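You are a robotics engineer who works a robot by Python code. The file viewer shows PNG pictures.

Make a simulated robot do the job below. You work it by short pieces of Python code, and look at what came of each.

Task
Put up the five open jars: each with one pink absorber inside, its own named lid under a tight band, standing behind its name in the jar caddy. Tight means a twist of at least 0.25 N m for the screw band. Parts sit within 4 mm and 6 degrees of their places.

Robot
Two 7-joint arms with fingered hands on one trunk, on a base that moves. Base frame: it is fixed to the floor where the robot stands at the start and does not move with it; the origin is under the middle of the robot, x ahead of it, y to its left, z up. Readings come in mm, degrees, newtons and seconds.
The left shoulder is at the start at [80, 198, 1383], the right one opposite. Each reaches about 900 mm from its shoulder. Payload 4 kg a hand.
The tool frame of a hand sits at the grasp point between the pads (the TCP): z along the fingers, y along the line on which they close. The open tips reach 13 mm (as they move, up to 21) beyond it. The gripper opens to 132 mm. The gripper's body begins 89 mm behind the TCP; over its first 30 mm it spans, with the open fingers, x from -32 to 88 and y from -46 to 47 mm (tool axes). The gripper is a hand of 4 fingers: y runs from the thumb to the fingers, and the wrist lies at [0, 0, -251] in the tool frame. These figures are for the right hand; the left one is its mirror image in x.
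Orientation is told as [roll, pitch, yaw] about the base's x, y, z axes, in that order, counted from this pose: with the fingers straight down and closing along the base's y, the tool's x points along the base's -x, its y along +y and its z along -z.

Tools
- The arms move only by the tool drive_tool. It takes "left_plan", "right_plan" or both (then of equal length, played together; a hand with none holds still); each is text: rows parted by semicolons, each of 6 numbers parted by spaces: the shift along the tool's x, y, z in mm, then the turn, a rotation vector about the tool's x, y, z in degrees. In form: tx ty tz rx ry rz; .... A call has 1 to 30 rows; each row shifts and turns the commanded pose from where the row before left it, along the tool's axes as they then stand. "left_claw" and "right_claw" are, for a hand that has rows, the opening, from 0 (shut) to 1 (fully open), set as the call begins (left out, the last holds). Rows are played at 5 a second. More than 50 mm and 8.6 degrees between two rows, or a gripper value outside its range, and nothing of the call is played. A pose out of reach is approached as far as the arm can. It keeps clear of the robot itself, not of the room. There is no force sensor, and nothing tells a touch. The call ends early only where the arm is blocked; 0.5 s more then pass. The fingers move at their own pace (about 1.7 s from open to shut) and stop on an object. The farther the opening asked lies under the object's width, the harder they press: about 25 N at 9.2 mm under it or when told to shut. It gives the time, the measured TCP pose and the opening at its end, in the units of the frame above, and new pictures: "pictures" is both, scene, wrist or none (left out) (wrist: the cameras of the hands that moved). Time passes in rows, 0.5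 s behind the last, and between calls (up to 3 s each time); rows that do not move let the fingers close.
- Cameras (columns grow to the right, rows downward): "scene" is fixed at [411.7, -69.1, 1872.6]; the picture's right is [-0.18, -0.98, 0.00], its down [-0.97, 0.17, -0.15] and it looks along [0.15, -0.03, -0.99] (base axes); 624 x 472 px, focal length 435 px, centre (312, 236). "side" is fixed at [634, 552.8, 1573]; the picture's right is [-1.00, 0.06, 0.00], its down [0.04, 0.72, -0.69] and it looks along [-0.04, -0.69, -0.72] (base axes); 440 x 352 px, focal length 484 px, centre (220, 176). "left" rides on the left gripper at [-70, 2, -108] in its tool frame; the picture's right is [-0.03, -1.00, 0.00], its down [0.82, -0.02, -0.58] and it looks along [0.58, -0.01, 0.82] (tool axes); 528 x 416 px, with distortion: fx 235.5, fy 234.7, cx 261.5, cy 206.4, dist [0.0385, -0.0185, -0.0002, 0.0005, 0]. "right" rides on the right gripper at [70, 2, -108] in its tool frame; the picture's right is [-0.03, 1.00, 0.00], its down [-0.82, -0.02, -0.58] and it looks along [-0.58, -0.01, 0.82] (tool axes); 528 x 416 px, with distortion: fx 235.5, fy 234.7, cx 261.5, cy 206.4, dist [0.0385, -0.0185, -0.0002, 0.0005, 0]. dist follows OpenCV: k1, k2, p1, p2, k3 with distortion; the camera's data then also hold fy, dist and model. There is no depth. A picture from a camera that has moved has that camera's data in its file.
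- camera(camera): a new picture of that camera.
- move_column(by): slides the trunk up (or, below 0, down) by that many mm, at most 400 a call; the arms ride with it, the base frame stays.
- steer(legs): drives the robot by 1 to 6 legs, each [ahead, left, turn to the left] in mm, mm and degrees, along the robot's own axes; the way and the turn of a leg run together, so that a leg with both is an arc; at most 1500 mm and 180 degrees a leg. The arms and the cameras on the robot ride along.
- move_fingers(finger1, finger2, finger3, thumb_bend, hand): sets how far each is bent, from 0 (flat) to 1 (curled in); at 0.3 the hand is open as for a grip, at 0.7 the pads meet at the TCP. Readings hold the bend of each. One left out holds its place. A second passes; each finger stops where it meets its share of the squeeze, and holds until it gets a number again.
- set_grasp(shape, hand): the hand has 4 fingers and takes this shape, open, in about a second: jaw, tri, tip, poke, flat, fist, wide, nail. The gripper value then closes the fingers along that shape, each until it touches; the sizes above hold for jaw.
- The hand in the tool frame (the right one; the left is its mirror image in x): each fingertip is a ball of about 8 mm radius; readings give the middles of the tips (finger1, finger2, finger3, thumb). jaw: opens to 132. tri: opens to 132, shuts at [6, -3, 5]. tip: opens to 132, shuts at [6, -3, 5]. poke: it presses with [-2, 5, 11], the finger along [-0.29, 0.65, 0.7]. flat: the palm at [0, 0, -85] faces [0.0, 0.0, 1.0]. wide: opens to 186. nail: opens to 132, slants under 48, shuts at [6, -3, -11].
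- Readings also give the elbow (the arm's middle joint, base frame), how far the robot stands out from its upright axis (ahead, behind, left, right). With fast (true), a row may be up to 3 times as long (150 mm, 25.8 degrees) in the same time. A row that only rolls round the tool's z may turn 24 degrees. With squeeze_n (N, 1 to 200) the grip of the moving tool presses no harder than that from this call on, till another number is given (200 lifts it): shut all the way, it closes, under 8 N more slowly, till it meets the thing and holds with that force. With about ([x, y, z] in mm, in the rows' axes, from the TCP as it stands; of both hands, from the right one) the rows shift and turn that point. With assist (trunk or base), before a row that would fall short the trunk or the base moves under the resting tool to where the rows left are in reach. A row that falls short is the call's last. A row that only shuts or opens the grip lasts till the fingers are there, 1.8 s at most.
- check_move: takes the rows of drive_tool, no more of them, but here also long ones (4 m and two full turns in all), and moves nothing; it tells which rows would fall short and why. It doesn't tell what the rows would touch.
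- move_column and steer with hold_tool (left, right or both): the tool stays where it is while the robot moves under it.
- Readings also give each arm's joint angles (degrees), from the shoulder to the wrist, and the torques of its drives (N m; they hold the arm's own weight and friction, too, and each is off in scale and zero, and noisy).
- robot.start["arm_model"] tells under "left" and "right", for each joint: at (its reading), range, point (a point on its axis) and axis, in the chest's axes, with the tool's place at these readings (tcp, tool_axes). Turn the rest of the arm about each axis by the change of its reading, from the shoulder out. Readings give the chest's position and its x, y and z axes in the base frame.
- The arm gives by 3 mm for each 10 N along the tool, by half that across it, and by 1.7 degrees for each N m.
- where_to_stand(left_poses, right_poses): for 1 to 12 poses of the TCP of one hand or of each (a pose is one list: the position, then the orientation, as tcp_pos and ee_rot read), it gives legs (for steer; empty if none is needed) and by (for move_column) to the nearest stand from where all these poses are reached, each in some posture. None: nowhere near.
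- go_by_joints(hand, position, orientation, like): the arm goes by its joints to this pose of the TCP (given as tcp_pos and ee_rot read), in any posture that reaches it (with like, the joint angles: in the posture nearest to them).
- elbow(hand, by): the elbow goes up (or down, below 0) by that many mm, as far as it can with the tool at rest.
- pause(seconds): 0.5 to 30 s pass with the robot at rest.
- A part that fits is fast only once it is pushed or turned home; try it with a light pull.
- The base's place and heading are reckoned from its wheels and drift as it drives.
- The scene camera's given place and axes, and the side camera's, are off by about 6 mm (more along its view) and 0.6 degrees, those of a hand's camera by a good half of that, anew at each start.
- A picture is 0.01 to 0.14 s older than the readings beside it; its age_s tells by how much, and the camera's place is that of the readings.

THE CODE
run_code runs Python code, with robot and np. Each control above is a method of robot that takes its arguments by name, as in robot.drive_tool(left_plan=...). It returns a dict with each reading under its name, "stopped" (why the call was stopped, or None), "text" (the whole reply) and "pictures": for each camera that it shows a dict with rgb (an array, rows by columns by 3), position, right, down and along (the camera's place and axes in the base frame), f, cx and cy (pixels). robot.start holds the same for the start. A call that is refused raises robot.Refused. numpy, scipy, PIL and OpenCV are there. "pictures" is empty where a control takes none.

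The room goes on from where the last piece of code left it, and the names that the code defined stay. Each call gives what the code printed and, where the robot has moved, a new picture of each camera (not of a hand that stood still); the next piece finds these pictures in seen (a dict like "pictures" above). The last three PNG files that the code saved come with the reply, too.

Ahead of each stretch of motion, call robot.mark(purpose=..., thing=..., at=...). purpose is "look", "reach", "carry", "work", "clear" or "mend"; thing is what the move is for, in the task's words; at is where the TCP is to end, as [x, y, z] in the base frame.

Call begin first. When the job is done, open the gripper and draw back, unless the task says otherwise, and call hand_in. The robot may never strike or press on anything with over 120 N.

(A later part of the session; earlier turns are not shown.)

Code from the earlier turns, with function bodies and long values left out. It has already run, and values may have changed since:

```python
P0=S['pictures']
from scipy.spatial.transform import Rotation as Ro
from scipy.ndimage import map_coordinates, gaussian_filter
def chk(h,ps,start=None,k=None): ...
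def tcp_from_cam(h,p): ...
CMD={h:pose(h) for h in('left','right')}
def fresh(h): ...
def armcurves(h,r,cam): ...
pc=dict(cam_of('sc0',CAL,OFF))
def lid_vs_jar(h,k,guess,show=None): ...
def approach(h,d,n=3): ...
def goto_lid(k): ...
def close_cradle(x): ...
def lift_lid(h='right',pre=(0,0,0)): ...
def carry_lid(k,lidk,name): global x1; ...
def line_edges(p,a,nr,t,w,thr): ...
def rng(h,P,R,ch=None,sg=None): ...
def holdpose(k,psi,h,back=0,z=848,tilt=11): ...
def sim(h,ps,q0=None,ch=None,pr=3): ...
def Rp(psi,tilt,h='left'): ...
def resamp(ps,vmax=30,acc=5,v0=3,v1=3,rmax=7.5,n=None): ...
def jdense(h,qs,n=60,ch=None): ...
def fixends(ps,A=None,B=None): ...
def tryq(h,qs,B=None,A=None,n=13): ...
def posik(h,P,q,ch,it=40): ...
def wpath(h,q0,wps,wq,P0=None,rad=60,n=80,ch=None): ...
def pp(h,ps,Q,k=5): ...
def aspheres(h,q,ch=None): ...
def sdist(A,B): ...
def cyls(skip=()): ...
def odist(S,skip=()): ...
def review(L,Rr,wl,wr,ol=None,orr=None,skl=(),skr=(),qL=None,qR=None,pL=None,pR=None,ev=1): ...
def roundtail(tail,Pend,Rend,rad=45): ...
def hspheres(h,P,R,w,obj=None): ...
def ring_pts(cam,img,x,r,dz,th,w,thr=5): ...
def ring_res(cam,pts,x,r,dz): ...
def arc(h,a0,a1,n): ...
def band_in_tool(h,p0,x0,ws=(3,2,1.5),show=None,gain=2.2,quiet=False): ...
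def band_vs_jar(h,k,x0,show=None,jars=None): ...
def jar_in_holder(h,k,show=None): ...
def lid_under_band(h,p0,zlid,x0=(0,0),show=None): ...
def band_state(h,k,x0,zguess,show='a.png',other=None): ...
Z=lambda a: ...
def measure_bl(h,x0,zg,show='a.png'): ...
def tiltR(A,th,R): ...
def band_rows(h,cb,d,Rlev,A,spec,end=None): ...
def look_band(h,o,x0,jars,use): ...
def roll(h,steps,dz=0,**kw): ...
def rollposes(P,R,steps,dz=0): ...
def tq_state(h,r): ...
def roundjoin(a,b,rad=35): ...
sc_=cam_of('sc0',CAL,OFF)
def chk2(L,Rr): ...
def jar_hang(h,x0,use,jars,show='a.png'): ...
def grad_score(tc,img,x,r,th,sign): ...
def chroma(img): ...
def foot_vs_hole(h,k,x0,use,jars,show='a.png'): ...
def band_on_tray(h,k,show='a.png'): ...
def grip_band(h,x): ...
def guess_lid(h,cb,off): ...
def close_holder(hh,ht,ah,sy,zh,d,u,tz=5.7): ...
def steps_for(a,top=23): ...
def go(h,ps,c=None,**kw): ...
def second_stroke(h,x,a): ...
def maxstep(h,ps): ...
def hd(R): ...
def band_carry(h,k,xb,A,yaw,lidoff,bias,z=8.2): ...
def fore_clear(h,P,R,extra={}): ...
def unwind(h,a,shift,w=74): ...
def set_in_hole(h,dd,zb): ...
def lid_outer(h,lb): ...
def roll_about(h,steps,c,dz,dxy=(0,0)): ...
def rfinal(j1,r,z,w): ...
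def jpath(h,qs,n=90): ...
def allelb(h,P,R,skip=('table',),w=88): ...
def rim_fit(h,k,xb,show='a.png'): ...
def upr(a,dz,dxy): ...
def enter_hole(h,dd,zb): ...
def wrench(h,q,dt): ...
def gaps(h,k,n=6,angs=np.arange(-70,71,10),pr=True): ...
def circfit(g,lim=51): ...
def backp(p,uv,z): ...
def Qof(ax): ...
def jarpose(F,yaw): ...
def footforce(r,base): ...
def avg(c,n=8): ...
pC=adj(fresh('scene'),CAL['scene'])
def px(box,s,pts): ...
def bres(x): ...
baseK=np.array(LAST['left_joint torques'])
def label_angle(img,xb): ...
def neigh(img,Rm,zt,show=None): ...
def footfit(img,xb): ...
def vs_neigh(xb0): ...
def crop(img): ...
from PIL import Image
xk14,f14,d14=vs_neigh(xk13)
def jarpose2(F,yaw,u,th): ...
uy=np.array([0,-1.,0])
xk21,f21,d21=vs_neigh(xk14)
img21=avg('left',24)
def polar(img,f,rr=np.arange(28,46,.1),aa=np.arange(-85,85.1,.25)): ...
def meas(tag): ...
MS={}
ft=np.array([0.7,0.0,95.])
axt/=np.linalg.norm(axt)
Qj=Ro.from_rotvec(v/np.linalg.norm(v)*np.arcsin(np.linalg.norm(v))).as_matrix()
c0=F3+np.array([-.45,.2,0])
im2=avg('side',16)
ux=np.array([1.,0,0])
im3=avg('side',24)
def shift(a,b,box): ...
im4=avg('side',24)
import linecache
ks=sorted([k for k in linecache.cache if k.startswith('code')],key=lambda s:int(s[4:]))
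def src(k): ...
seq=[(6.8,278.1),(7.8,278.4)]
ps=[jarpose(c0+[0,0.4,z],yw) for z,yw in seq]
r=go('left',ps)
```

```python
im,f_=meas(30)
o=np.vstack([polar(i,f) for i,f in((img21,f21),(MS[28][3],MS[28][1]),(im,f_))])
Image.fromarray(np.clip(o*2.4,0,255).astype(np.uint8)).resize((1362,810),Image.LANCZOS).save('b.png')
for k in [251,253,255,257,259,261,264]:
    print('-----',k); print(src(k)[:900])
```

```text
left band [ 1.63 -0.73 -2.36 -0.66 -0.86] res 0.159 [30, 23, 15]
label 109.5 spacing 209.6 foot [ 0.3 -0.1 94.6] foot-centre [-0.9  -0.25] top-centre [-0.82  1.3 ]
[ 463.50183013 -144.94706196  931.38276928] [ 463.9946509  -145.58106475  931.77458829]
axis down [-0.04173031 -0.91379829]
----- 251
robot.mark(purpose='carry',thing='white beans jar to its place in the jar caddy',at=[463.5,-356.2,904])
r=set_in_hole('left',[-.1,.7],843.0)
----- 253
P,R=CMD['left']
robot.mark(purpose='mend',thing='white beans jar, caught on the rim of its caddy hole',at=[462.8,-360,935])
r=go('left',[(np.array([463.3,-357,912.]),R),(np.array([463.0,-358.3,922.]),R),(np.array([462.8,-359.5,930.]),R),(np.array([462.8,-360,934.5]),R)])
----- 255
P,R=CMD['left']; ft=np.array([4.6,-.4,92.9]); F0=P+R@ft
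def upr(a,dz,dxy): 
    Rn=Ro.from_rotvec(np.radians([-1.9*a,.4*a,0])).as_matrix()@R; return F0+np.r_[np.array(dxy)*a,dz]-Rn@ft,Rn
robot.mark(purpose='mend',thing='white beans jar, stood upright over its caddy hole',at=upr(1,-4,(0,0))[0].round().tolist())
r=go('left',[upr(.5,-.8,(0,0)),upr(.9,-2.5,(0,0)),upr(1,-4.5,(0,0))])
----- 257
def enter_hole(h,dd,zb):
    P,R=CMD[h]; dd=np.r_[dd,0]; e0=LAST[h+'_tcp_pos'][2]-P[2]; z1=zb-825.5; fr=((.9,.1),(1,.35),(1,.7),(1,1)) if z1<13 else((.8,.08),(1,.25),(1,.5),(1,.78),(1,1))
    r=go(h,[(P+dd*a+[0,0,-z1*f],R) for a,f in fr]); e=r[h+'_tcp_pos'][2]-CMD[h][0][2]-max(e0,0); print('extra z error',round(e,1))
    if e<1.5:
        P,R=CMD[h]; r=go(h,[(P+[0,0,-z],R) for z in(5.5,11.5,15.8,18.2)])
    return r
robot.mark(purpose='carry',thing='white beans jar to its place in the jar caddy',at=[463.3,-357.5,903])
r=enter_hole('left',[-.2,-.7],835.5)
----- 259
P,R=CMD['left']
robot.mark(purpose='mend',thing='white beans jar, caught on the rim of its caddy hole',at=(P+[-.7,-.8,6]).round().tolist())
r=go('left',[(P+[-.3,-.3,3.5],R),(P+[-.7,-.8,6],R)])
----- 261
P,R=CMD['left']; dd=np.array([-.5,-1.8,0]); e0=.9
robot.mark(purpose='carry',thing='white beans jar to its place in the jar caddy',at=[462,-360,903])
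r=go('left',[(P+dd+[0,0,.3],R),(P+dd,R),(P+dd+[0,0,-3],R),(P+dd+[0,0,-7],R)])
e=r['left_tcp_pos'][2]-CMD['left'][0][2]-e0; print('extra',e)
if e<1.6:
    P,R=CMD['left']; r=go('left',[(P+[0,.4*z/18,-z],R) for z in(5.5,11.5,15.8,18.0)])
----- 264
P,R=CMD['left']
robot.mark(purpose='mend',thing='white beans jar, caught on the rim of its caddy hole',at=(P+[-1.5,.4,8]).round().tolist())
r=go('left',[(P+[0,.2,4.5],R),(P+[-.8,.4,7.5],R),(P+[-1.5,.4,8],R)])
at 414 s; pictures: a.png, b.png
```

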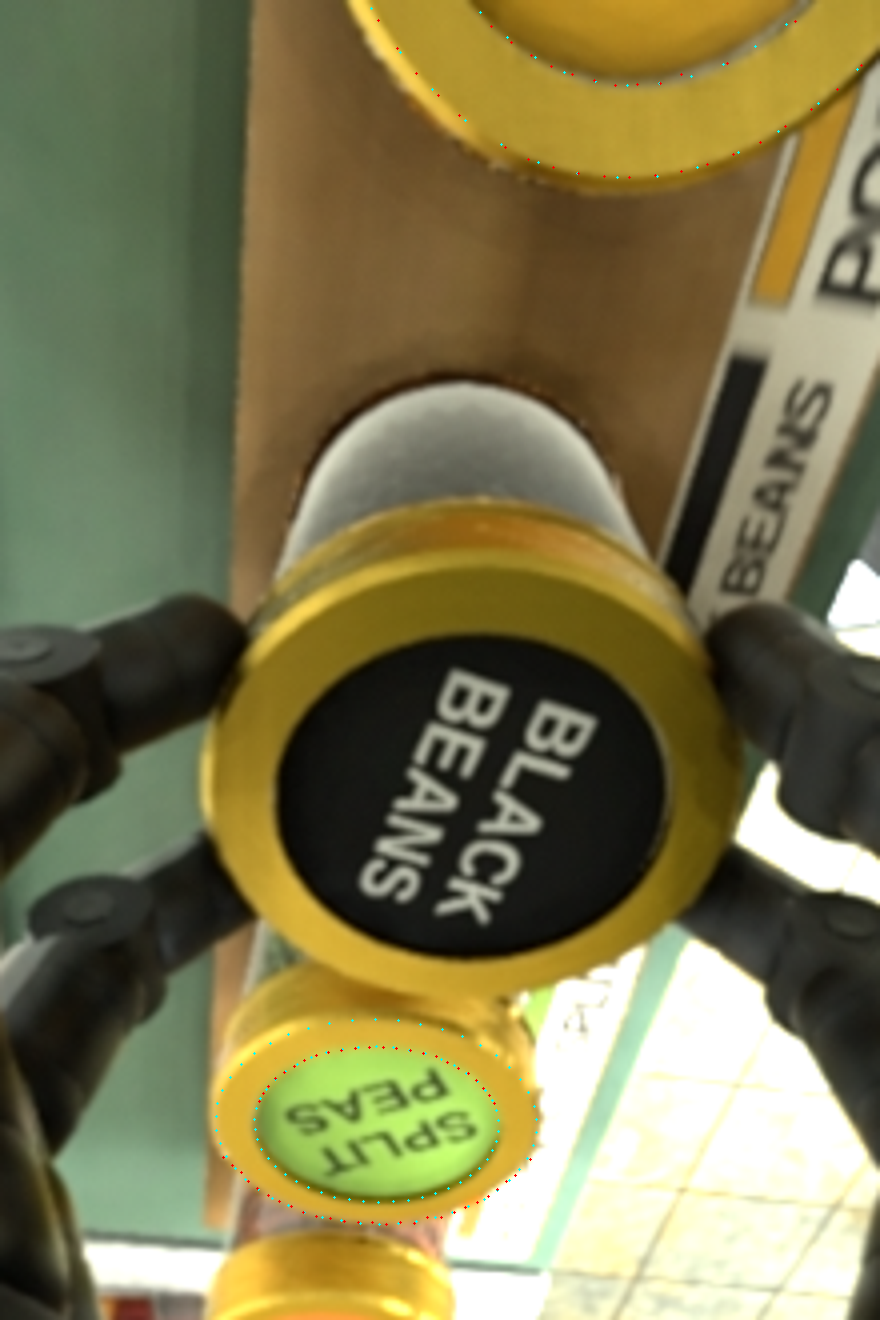

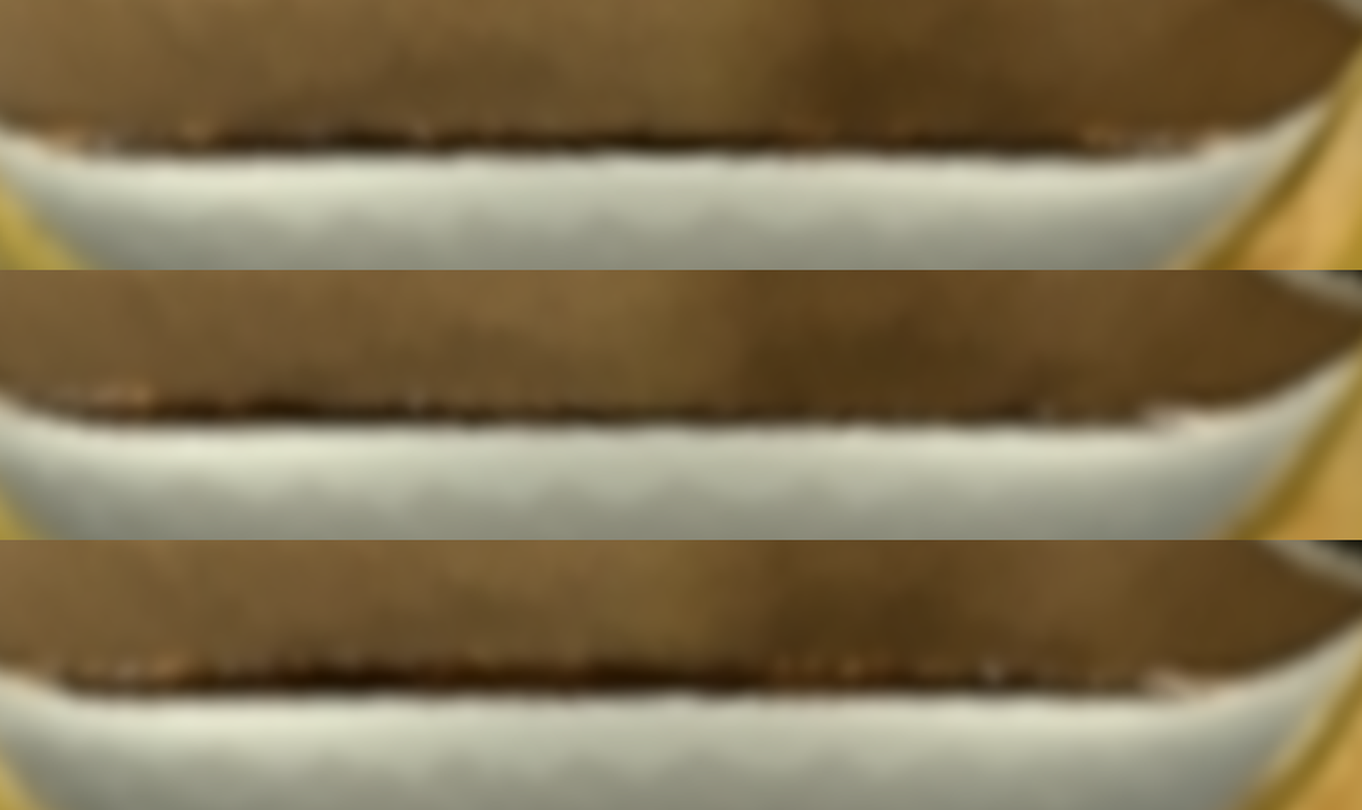

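```python
cur=avg('scene',12)
o=np.vstack([p[70:215,170:450] for p in (P0['scene']['rgb'],sc_['rgb'],pc['rgb'],pC['rgb'])])
Image.fromarray(np.clip(o*1.7,0,255).astype(np.uint8)).resize((840,1740),Image.LANCZOS).save('a.png')
Image.fromarray(np.clip(cur[225:330,210:460]*1.7,0,255).astype(np.uint8)).resize((1500,630),Image.LANCZOS).save('b.png')
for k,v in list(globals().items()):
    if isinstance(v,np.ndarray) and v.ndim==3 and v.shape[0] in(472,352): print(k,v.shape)
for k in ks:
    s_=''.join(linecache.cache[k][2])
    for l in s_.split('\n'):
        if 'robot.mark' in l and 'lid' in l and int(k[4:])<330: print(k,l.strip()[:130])
```

```text
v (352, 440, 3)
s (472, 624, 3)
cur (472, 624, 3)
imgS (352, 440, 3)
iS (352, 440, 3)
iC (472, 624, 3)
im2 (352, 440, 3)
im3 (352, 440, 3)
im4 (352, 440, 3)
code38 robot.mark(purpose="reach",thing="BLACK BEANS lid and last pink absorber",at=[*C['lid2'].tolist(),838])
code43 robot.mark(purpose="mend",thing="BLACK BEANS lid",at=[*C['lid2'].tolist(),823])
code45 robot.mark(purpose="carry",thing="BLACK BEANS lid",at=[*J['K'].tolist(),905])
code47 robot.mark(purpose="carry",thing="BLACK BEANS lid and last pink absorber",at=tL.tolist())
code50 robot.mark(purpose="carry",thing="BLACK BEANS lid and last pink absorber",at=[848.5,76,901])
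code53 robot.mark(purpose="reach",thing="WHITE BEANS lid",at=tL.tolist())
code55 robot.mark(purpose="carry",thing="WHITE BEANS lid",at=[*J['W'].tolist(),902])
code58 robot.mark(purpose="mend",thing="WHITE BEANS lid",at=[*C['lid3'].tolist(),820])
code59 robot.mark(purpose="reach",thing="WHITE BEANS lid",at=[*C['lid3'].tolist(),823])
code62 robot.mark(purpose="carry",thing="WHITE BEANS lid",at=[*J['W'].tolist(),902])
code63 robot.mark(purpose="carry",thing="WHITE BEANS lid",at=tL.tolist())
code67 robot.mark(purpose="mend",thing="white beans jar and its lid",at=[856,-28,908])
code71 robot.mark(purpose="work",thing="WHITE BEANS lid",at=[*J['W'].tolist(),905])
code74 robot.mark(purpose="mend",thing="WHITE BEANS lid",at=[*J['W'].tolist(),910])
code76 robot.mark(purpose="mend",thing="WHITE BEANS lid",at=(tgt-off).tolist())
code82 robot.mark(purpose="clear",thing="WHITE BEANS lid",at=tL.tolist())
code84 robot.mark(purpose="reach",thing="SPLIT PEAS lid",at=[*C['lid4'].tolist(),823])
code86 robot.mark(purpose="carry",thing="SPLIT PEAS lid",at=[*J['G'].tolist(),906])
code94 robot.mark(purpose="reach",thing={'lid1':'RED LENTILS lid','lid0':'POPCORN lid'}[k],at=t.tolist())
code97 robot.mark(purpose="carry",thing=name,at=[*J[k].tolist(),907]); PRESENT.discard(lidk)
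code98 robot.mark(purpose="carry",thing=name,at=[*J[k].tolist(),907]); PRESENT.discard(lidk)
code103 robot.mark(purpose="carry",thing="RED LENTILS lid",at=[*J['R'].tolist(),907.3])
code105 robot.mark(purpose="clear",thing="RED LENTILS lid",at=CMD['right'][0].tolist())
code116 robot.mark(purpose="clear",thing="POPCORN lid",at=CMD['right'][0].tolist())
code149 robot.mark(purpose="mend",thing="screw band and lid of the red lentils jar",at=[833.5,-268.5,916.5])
at 414 s; pictures: a.png, b.png
```

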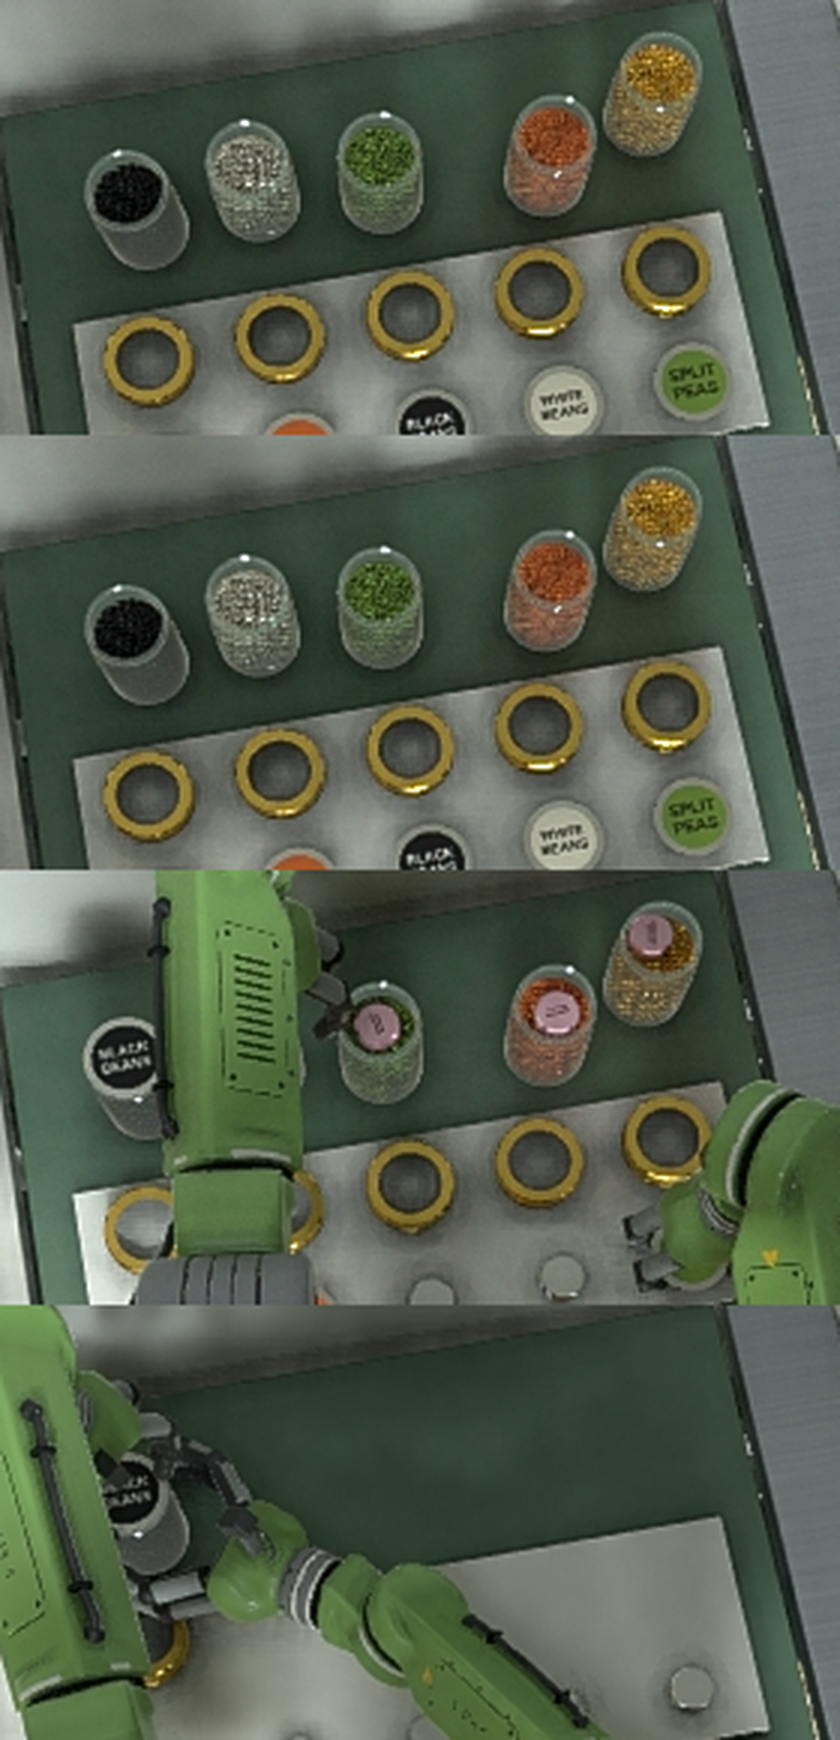

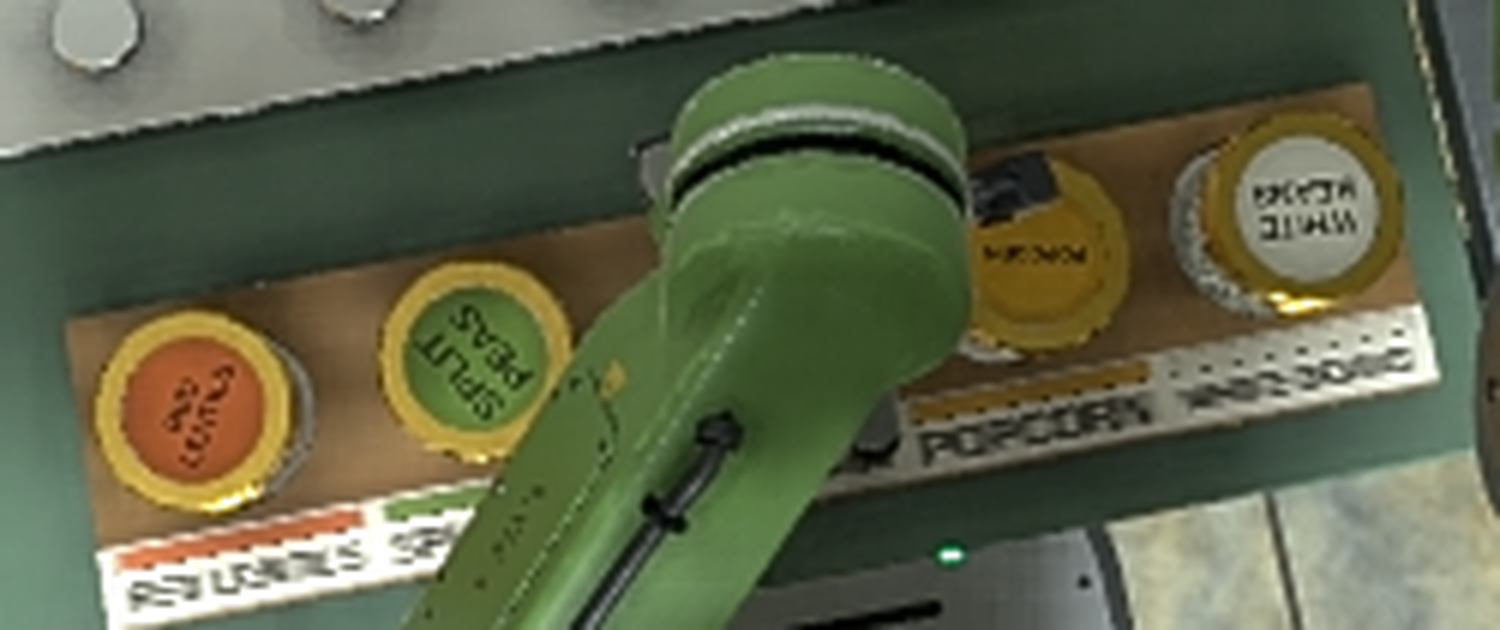

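```python
def setjar(f_,xb_):
    global ft,Qj,axt
    ft=np.array([f_[0],f_[1],95.]); axt=np.array(f_)-np.array(xb_[:3]); axt/=np.linalg.norm(axt)
    v=np.cross(axt,[0,0,1.]); Qj=Ro.from_rotvec(v/np.linalg.norm(v)*np.arcsin(np.linalg.norm(v))).as_matrix()
setjar([.4,-.1,94.6],[1.63,-.75,-2.36])
P_,R_=CMD['left']; c1=P_+R_@ft; print(c1,c0)
seq=[(1.2,276.5,.2),(1.8,270,.4),(1.8,262,.5),(1.8,254,.5),(1.8,246,.5),(1.8,239,.5),(1.6,234,.5),(1.2,232,.5)]
ps=[jarpose2(c1+[0,0,z],yw,uy,t) for z,yw,t in seq]
print(maxstep('left',ps))
full=ps+[jarpose2(c1+[0,0,-z],230,uy,.5) for z in (10,20,27)]
print(chk('left',full))
try: review(full,None,81,88,skl=('table',),ev=1)
except Exception as e: print('review',e)
```

```text
[ 462.49606085 -144.16075638  836.79613309] [ 462.55118173 -144.24938076  828.99876154]
(np.float64(1.4), np.float64(8.0))
left 11 1 every row is in reach
every row is in reach
left fingertips at the last pose, as now bent (base frame): [[478.0, -184.0, 899.0], [501.0, -156.0, 899.0], [445.0, -109.0, 900.0], [422.0, -138.0, 900.0]]
0 L [463, -146, 933] [-45, -60, 91, 81, 61, -150, 113] ('cG', 52) | R [862, -315, 1005] [16, -20, 85, 17, 102, -63, 13] ('pump', 73) | LR 100
1 L [463, -146, 934] [-45, -59, 90, 82, 62, -151, 108] ('cG', 58) | R [862, -315, 1005] [16, -20, 85, 17, 102, -63, 13] ('pump', 73) | LR 97
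2 L [463, -147, 934] [-45, -57, 88, 83, 64, -153, 101] ('cY', 51) | R [862, -315, 1005] [16, -20, 85, 17, 102, -63, 13] ('pump', 73) | LR 95
3 L [463, -147, 934] [-45, -56, 87, 84, 65, -155, 95] ('cY', 45) | R [862, -315, 1005] [16, -20, 85, 17, 102, -63, 13] ('pump', 73) | LR 95
4 L [463, -147, 934] [-45, -55, 85, 85, 67, -157, 89] ('cY', 38) | R [862, -315, 1005] [16, -20, 85, 17, 102, -63, 13] ('pump', 73) | LR 94
5 L [462, -147, 934] [-46, -54, 84, 86, 68, -158, 83] ('cY', 33) | R [862, -315, 1005] [16, -20, 85, 17, 102, -63, 13] ('pump', 73) | LR 95
6 L [462, -147, 933] [-46, -54, 83, 87, 69, -160, 79] ('cY', 29) | R [862, -315, 1005] [16, -20, 85, 17, 102, -63, 13] ('pump', 73) | LR 96
7 L [462, -147, 933] [-46, -54, 83, 87, 69, -160, 78] ('cY', 28) | R [862, -315, 1005] [16, -20, 85, 17, 102, -63, 13] ('pump', 73) | LR 97
8 L [462, -147, 922] [-46, -51, 78, 89, 68, -159, 75] ('cY', 22) | R [862, -315, 1005] [16, -20, 85, 17, 102, -63, 13] ('pump', 73) | LR 102
9 L [462, -147, 912] [-46, -49, 74, 90, 67, -157, 73] ('cY', 20) | R [862, -315, 1005] [16, -20, 85, 17, 102, -63, 13] ('pump', 73) | LR 106
10 L [462, -147, 905] [-46, -48, 72, 91, 66, -156, 72] ('cY', 19) | R [862, -315, 1005] [16, -20, 85, 17, 102, -63, 13] ('pump', 73) | LR 109
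at 414 s; pictures: scene, side
```

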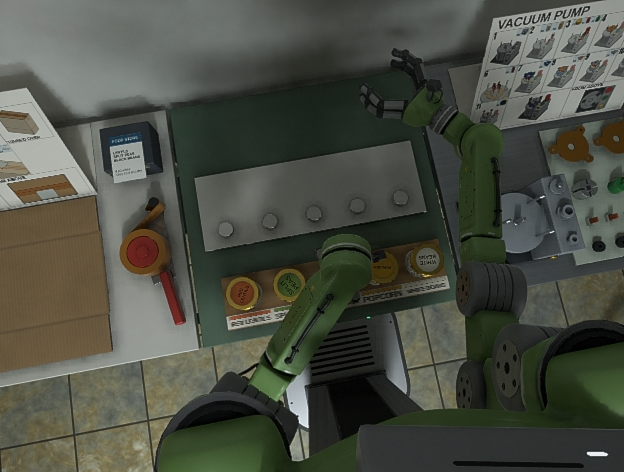

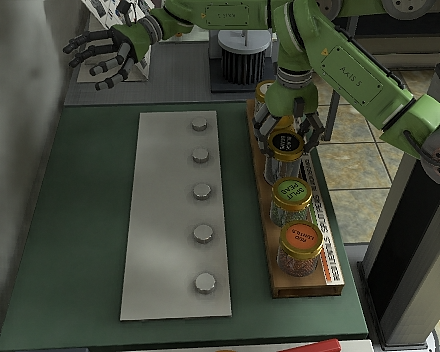

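```python
robot.mark(purpose="mend",thing="black beans jar, turned over its hole in the jar caddy",at=ps[-1][0].round().tolist())
r=go('left',ps)
footforce(r,baseK); tq_state('left',r)
```

```text
t 415.4 stopped None chest [195.3, -158.8, 1310.7]
  left [461.7, -147.1, 931.4] [-0.5, 1.0, -128.0] err [-0.4, -0.4, -1.6] [-0.21, -0.08, 0.0] w 58.0 
    q [-45.5, -54.8, 83.5, 86.8, 66.4, -156.5, 74.7] tq [0.44, 4.28, 9.57, 7.77, 0.1, -0.25, -0.22] 
    tips [[-18.3, 36.1, 5.2], [17.4, 36.3, 4.7], [18.0, -37.9, 5.1], [-18.7, -37.7, 3.7]]
force on foot [ 0.7 -0.7 -0. ] res [ 0.5  0.9  0.2 -0.8  0.3 -0.3  0.6]
  j7 74.7 tq7 -0.22 lag 0.01 z 931.4 w 58.0 tips x [-18.3, 17.4, 18.0, -18.7] | holder [-0.18, 6.87, 11.08, 8.6, 0.7, 0.21, 0.03] (38, 8)
at 415 s; pictures: scene, left, side
```

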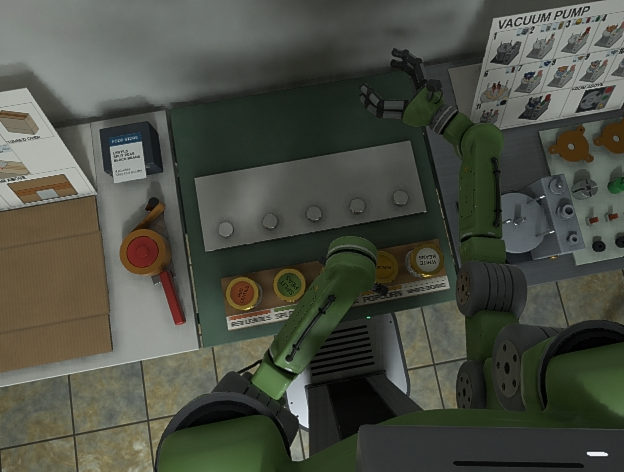

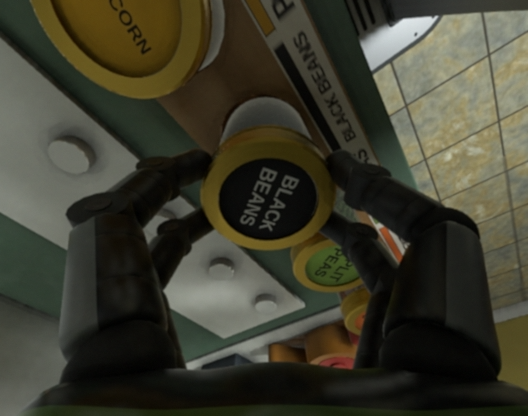

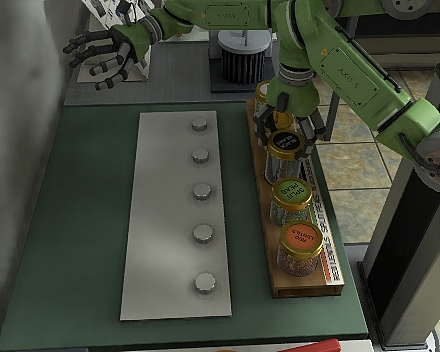

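```python
def meas2(tag):
    img=avg('left',30); p0=fresh('left'); Pn,Rn_=tcp_from_cam('left',p0); xb_=band_in_tool('left',p0,xk14); f_=footfit(img,xb_)
    ax=(f_-xb_[:3]); ax=Rn_@ax/np.linalg.norm(ax)
    print('label',label_angle(img,xb_),'foot',f_.round(1),'TCP',Pn.round(1),'cmd',CMD['left'][0].round(1),'axis down',np.degrees(ax[:2]).round(2),'foot base',(Pn+Rn_@f_).round(1))
    MS[tag]=(xb_,f_,None,img,Pn,Rn_); return img,f_
im,f_=meas2(31)
for k in (25,26,28,30): print(k,(MS[k][4]+MS[k][5]@MS[k][1]).round(1))
o=np.vstack([polar(i,f) for i,f in((MS[30][3],MS[30][1]),(im,f_))])
Image.fromarray(np.clip(o*2.6,0,255).astype(np.uint8)).resize((1362,540),Image.LANCZOS).save('b.png')
Image.fromarray(np.clip(im[70:170,195:335]*2.4,0,255).astype(np.uint8)).resize((1120,800),Image.LANCZOS).save('a.png')
im5=avg('side',24); Image.fromarray(np.clip(im5[120:230,240:330]*2,0,255).astype(np.uint8)).resize((810,990),Image.LANCZOS).save('c.png')
```

```text
left band [ 1.54 -0.82 -2.56 -0.16 -0.3 ] res 0.157 [29, 26, 10]
label 109.5 foot [ 1.  -0.5 94.4] TCP [ 462.  -146.7  931.4] cmd [ 462.1 -146.7  933. ] axis down [0.1  0.66] foot base [ 462.5 -143.9  837. ]
25 [ 461.9 -145.9  833.1]
26 [ 461.3 -146.3  830.3]
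28 [ 462.3 -145.4  832.2]
30 [ 462.5 -145.   836.7]
at 415 s; pictures: b.png, a.png, c.png
```

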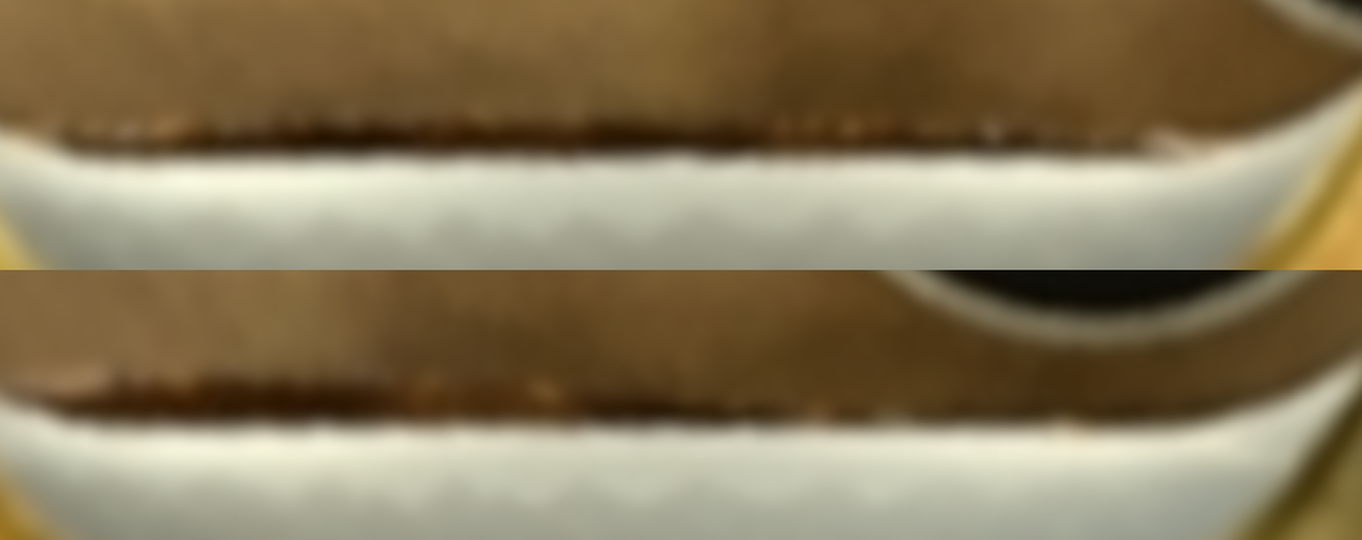

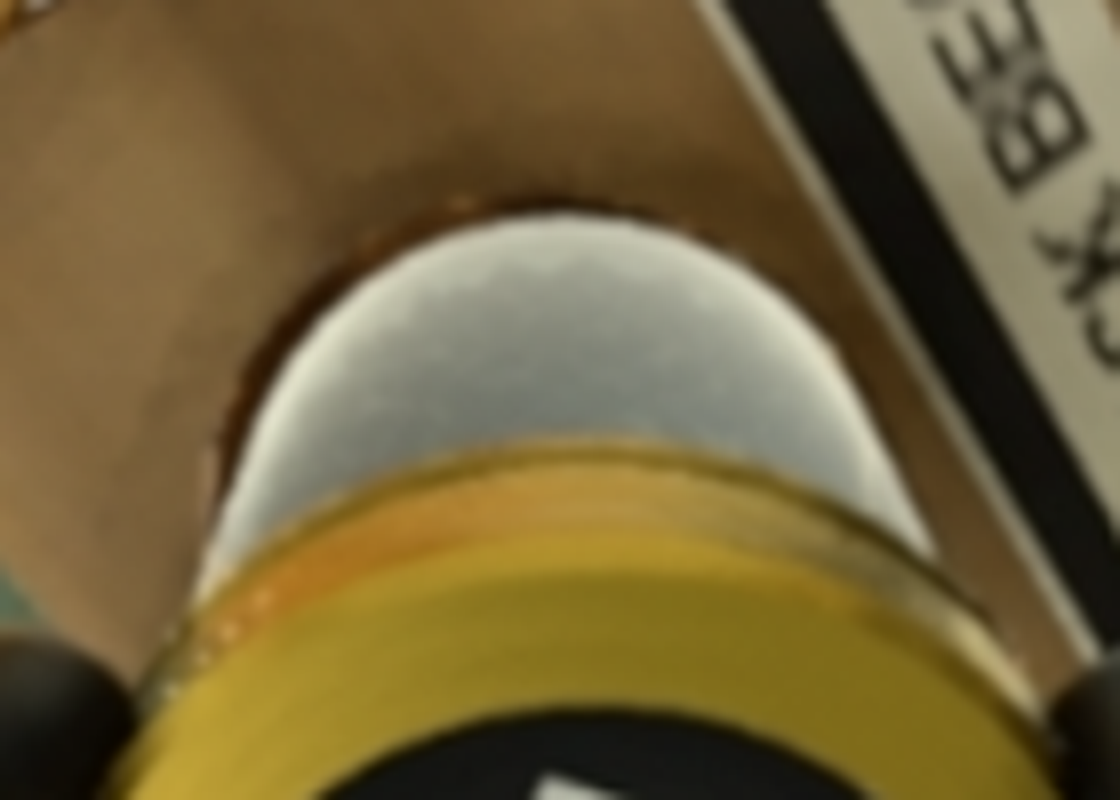

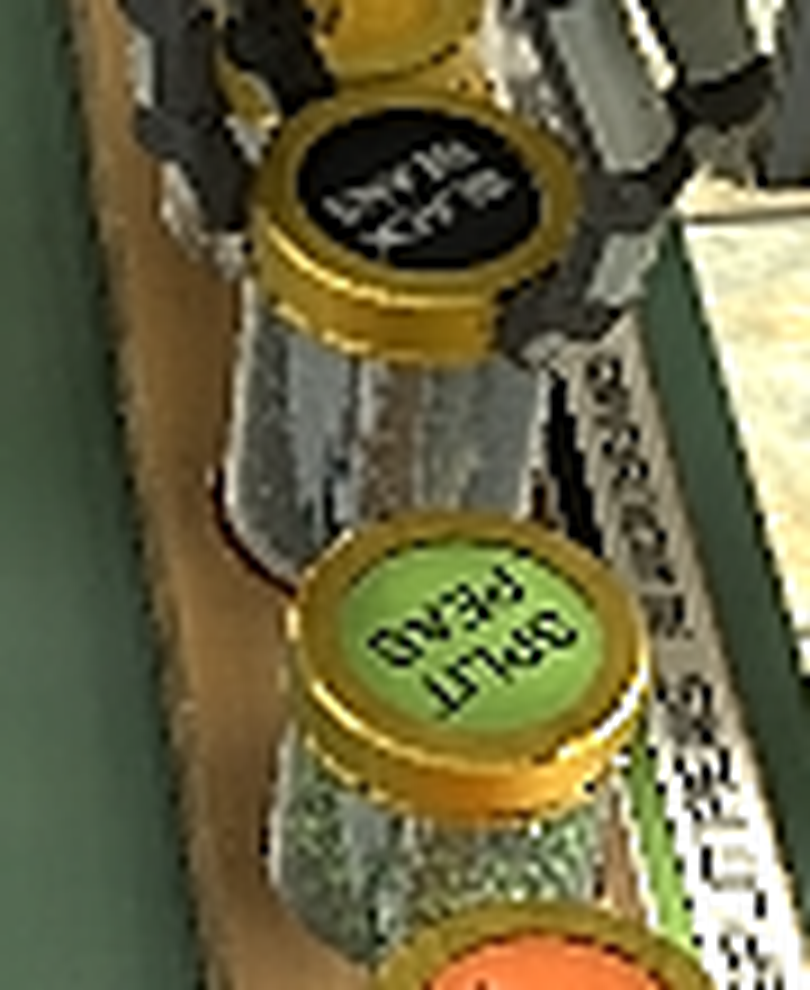

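```python
setjar([.9,-.45,94.4],[1.54,-.82,-2.56])
P_,R_=CMD['left']; c2=P_+R_@ft+np.array([1.25,-.8,0]); print(c2)
robot.mark(purpose="carry",thing="black beans jar into its place in the jar caddy",at=[463,-147,905])
seq=[(0.3,232),(-.8,232),(-2.6,231.6),(-4.2,230.6),(-5.4,229.6),(-7,229.3),(-8.6,229.3),(-10,229.3)]
ps=[jarpose2(c2+[0,0,z],yw,uy,.25) for z,yw in seq]
r=go('left',ps)
footforce(r,baseK); tq_state('left',r)
```

```text
[ 463.77807684 -144.35142986  838.01013919]
t 417.2 stopped None chest [193.4, -158.7, 1313.2]
  left [462.1, -146.8, 928.4] [0.4, 0.3, -130.3] err [-1.3, -0.3, 5.4] [-0.71, -0.42, 0.4] w 57.9 
    q [-44.5, -53.6, 80.3, 89.1, 65.9, -155.2, 70.6] tq [-0.13, 0.65, 4.68, 4.0, 0.15, -0.31, -0.54] 
    tips [[-18.1, 35.5, 3.5], [17.4, 36.3, 4.7], [18.0, -37.9, 5.1], [-18.7, -37.7, 3.7]]
force on foot [ 0.7 -0.9 12.5] res [-0.8  0.5  0.6 -1.   0.6 -0.9 -7.4]
  j7 70.6 tq7 -0.54 lag 0.4 z 928.4 w 57.9 tips x [-18.1, 17.4, 18.0, -18.7] | holder [-0.16, 6.73, 11.19, 8.82, 0.72, 0.22, 0.05] (38, 8)
at 417 s; pictures: scene, left, side
```

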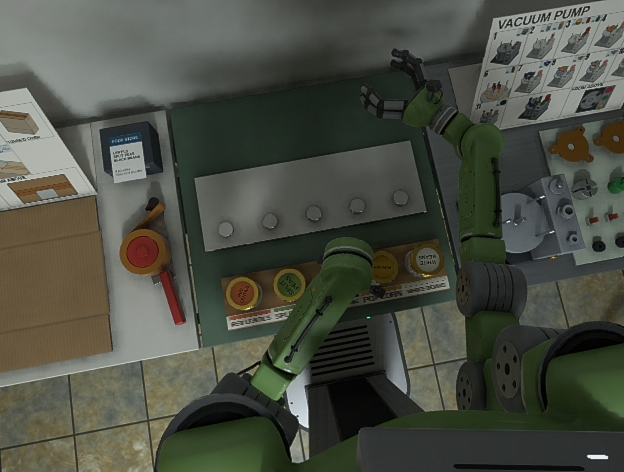

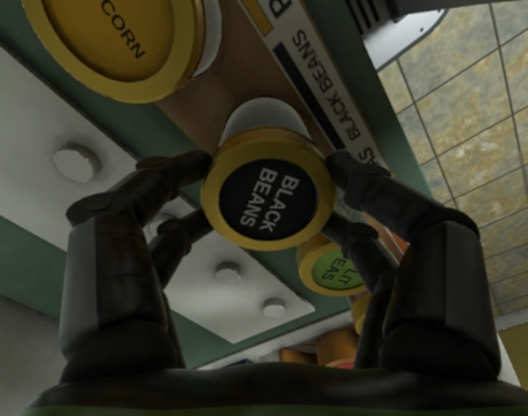

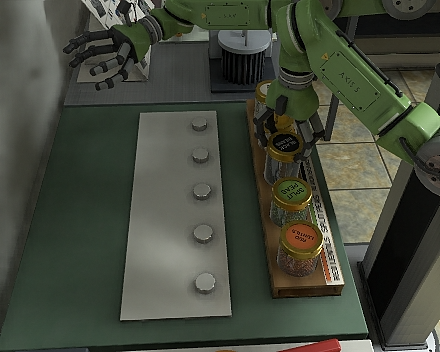

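```python
im,f_=meas2(32)
o=np.vstack([polar(i,f) for i,f in((MS[31][3],MS[31][1]),(im,f_))])
Image.fromarray(np.clip(o*2.6,0,255).astype(np.uint8)).resize((1362,540),Image.LANCZOS).save('b.png')
Image.fromarray(np.clip(im[70:170,195:335]*2.4,0,255).astype(np.uint8)).resize((1120,800),Image.LANCZOS).save('a.png')
im6=avg('side',24); Image.fromarray(np.clip(im6[120:230,240:330]*2,0,255).astype(np.uint8)).resize((810,990),Image.LANCZOS).save('c.png')
```

```text
left band [ 1.17 -0.99 -3.71 -0.37 -0.66] res 0.171 [28, 26, 11]
label 109.0 foot [ 1.1 -0.2 93.3] TCP [ 461.1 -146.   927.6] cmd [ 463.4 -146.5  923. ] axis down [ 0.76 -0.29] foot base [ 462.3 -145.   834.3]
at 417 s; pictures: b.png, a.png, c.png
```

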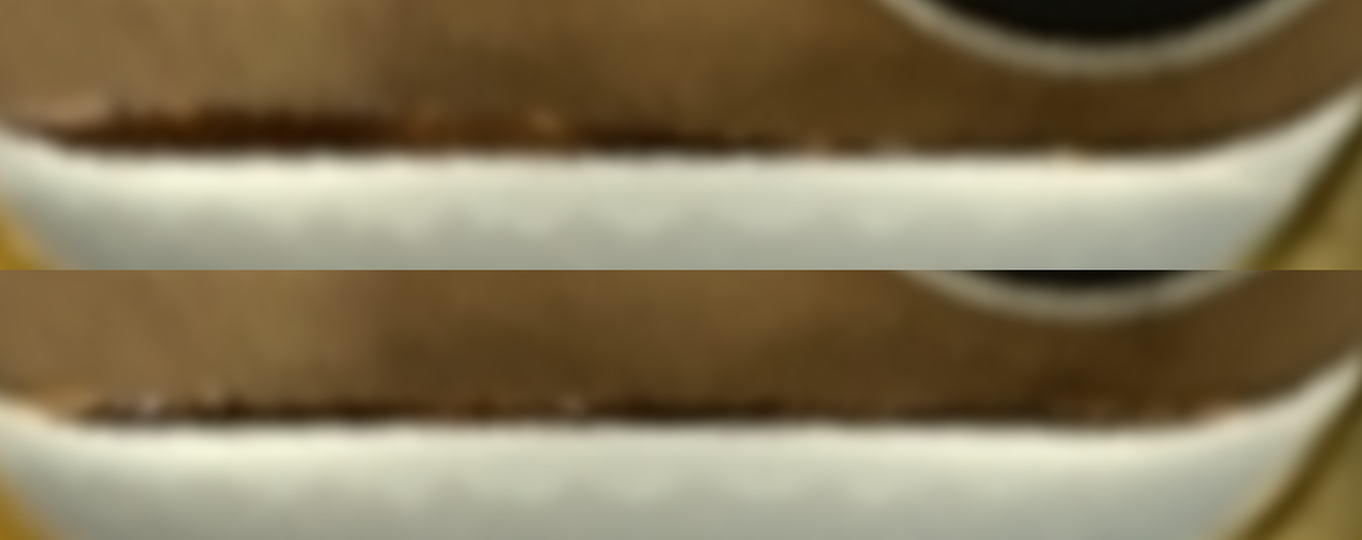

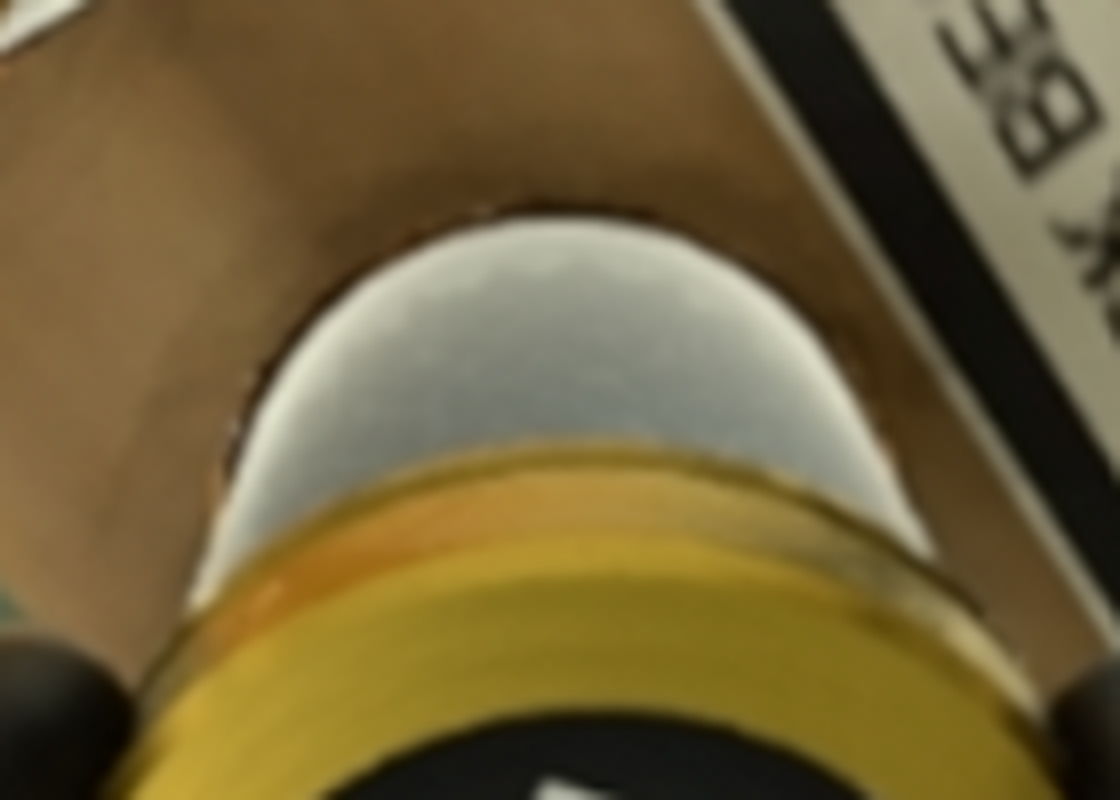

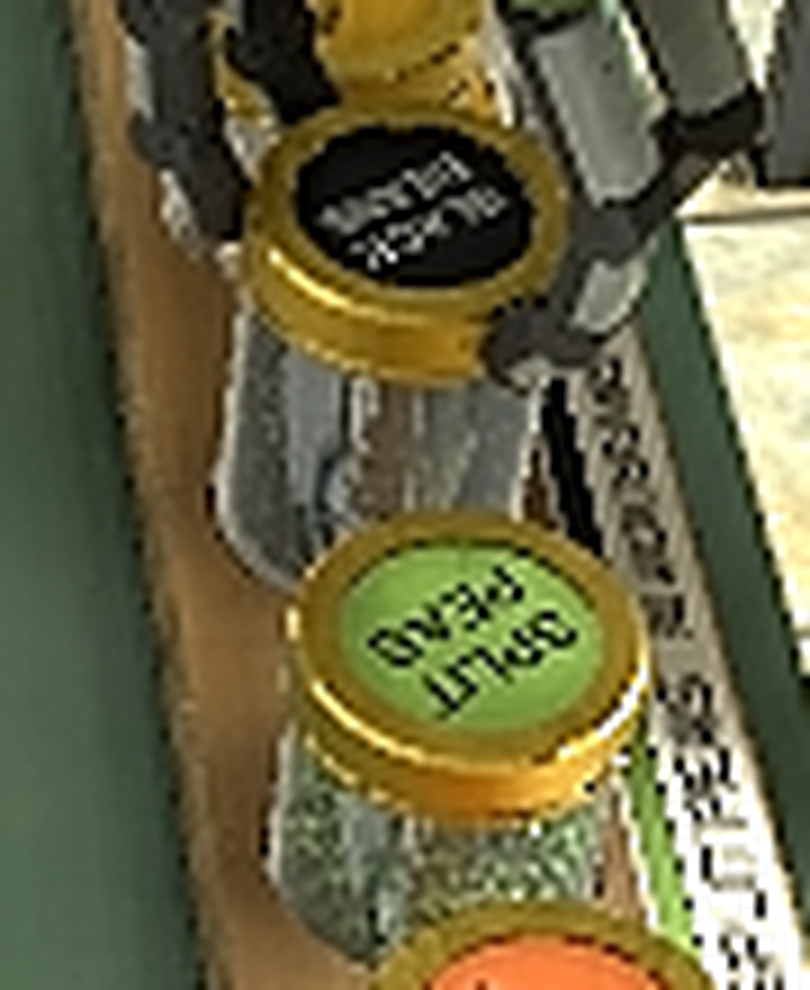

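```python
robot.mark(purpose="work",thing="black beans jar, twisted into its hole in the jar caddy",at=[461,-146,925])
ub=np.array([-.95,.3,0])
seq=[(.5,-8,229.3),(1.2,-6.2,229),(1.9,-5.8,228),(2.4,-6,226.8),(2.8,-6.3,225.6),(3.0,-6.6,224.4),(3.0,-7,223.3)]
ps=[jarpose2(c2+a*ub+[0,0,z],yw,ux,.25*a) for a,z,yw in seq]
r=go('left',ps)
footforce(r,baseK); tq_state('left',r)
```

```text
t 418.9 stopped None chest [193.8, -159.0, 1313.1]
  left [462.9, -146.1, 930.0] [0.5, -0.3, -135.2] err [1.3, -1.0, 4.0] [-0.98, -0.76, 1.51] w 57.8 
    q [-43.9, -53.6, 79.9, 89.9, 67.3, -155.9, 65.8] tq [-0.22, 2.05, 5.82, 4.61, 0.1, -0.81, -1.0] 
    tips [[-18.1, 35.5, 3.5], [17.4, 36.3, 4.7], [18.0, -37.9, 5.1], [-20.2, -37.1, 5.5]]
force on foot [ 1.8 -2.5  7.6] res [ -1.2   2.5   0.4  -2.    2.1  -2.6 -19.1]
  j7 65.8 tq7 -1.0 lag 1.5 z 930.0 w 57.8 tips x [-18.1, 17.4, 18.0, -20.2] | holder [-0.06, 6.7, 11.3, 8.7, 0.71, 0.25, 0.06] (38, 8)
at 419 s; pictures: scene, left, side
```

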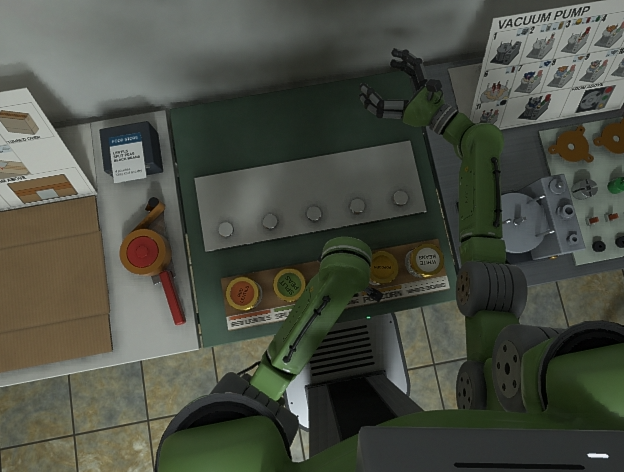

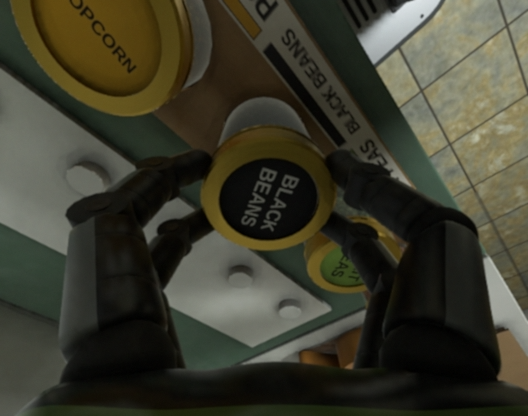

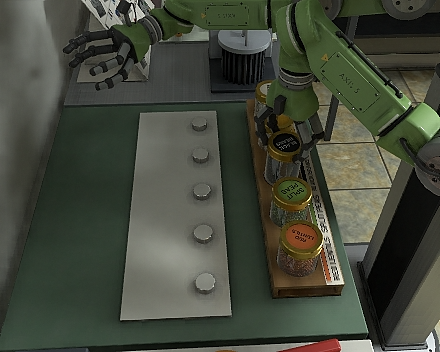

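```python
im,f_=meas2(33)
o=np.vstack([polar(i,f) for i,f in((MS[32][3],MS[32][1]),(im,f_))])
Image.fromarray(np.clip(o*2.6,0,255).astype(np.uint8)).resize((1362,540),Image.LANCZOS).save('b.png')
im7=avg('side',24); Image.fromarray(np.clip(im7[120:230,240:330]*2,0,255).astype(np.uint8)).resize((810,990),Image.LANCZOS).save('c.png')
# lid outline in the side camera for the stored states
def lidc(img):
    g=img.mean(2); best=[]
    t=np.radians(np.arange(0,360,6))
    def sc(x):
        ca,sa=np.cos(x[4]),np.sin(x[4]); f=lambda k:map_coordinates(g,[x[1]+(x[2]+k)*np.cos(t)*sa+(x[3]+k)*np.sin(t)*ca,x[0]+(x[2]+k)*np.cos(t)*ca-(x[3]+k)*np.sin(t)*sa],order=1)
        return -np.minimum(f(.7)-f(-.7),40).mean()
    from scipy.optimize import minimize
    s=min((minimize(lambda y:sc([y[0],y[1],13.3,9.1,.1]),[285.5,y0],method='Nelder-Mead') for y0 in(140.5,142.5)),key=lambda s:s.fun); return s.x.round(2),round(s.fun,1)
for n,i in(('s26',im2),('s27',im3),('s28',im4),('s31 free',im5),('s32',im6),('s33',im7)): print(n,lidc(i))
```

```text
left band [ 1.47 -1.14 -2.68 -1.21 -0.1 ] res 0.18 [30, 26, 10]
label 108.0 foot [ 1.   0.7 94.3] TCP [ 461.7 -145.7  927.8] cmd [ 461.6 -145.1  926. ] axis down [ 0.53 -1.61] foot base [ 462.9 -146.6  833.5]
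s26 (array([285.56, 142.61]), np.float64(-30.6))
s27 (array([285.64, 142.47]), np.float64(-29.1))
s28 (array([285.46, 142.57]), np.float64(-30.5))
s31 free (array([286.02, 140.62]), np.float64(-32.0))
s32 (array([285.55, 142.5 ]), np.float64(-32.2))
s33 (array([285.96, 142.34]), np.float64(-31.0))
at 419 s; pictures: b.png, c.png
```

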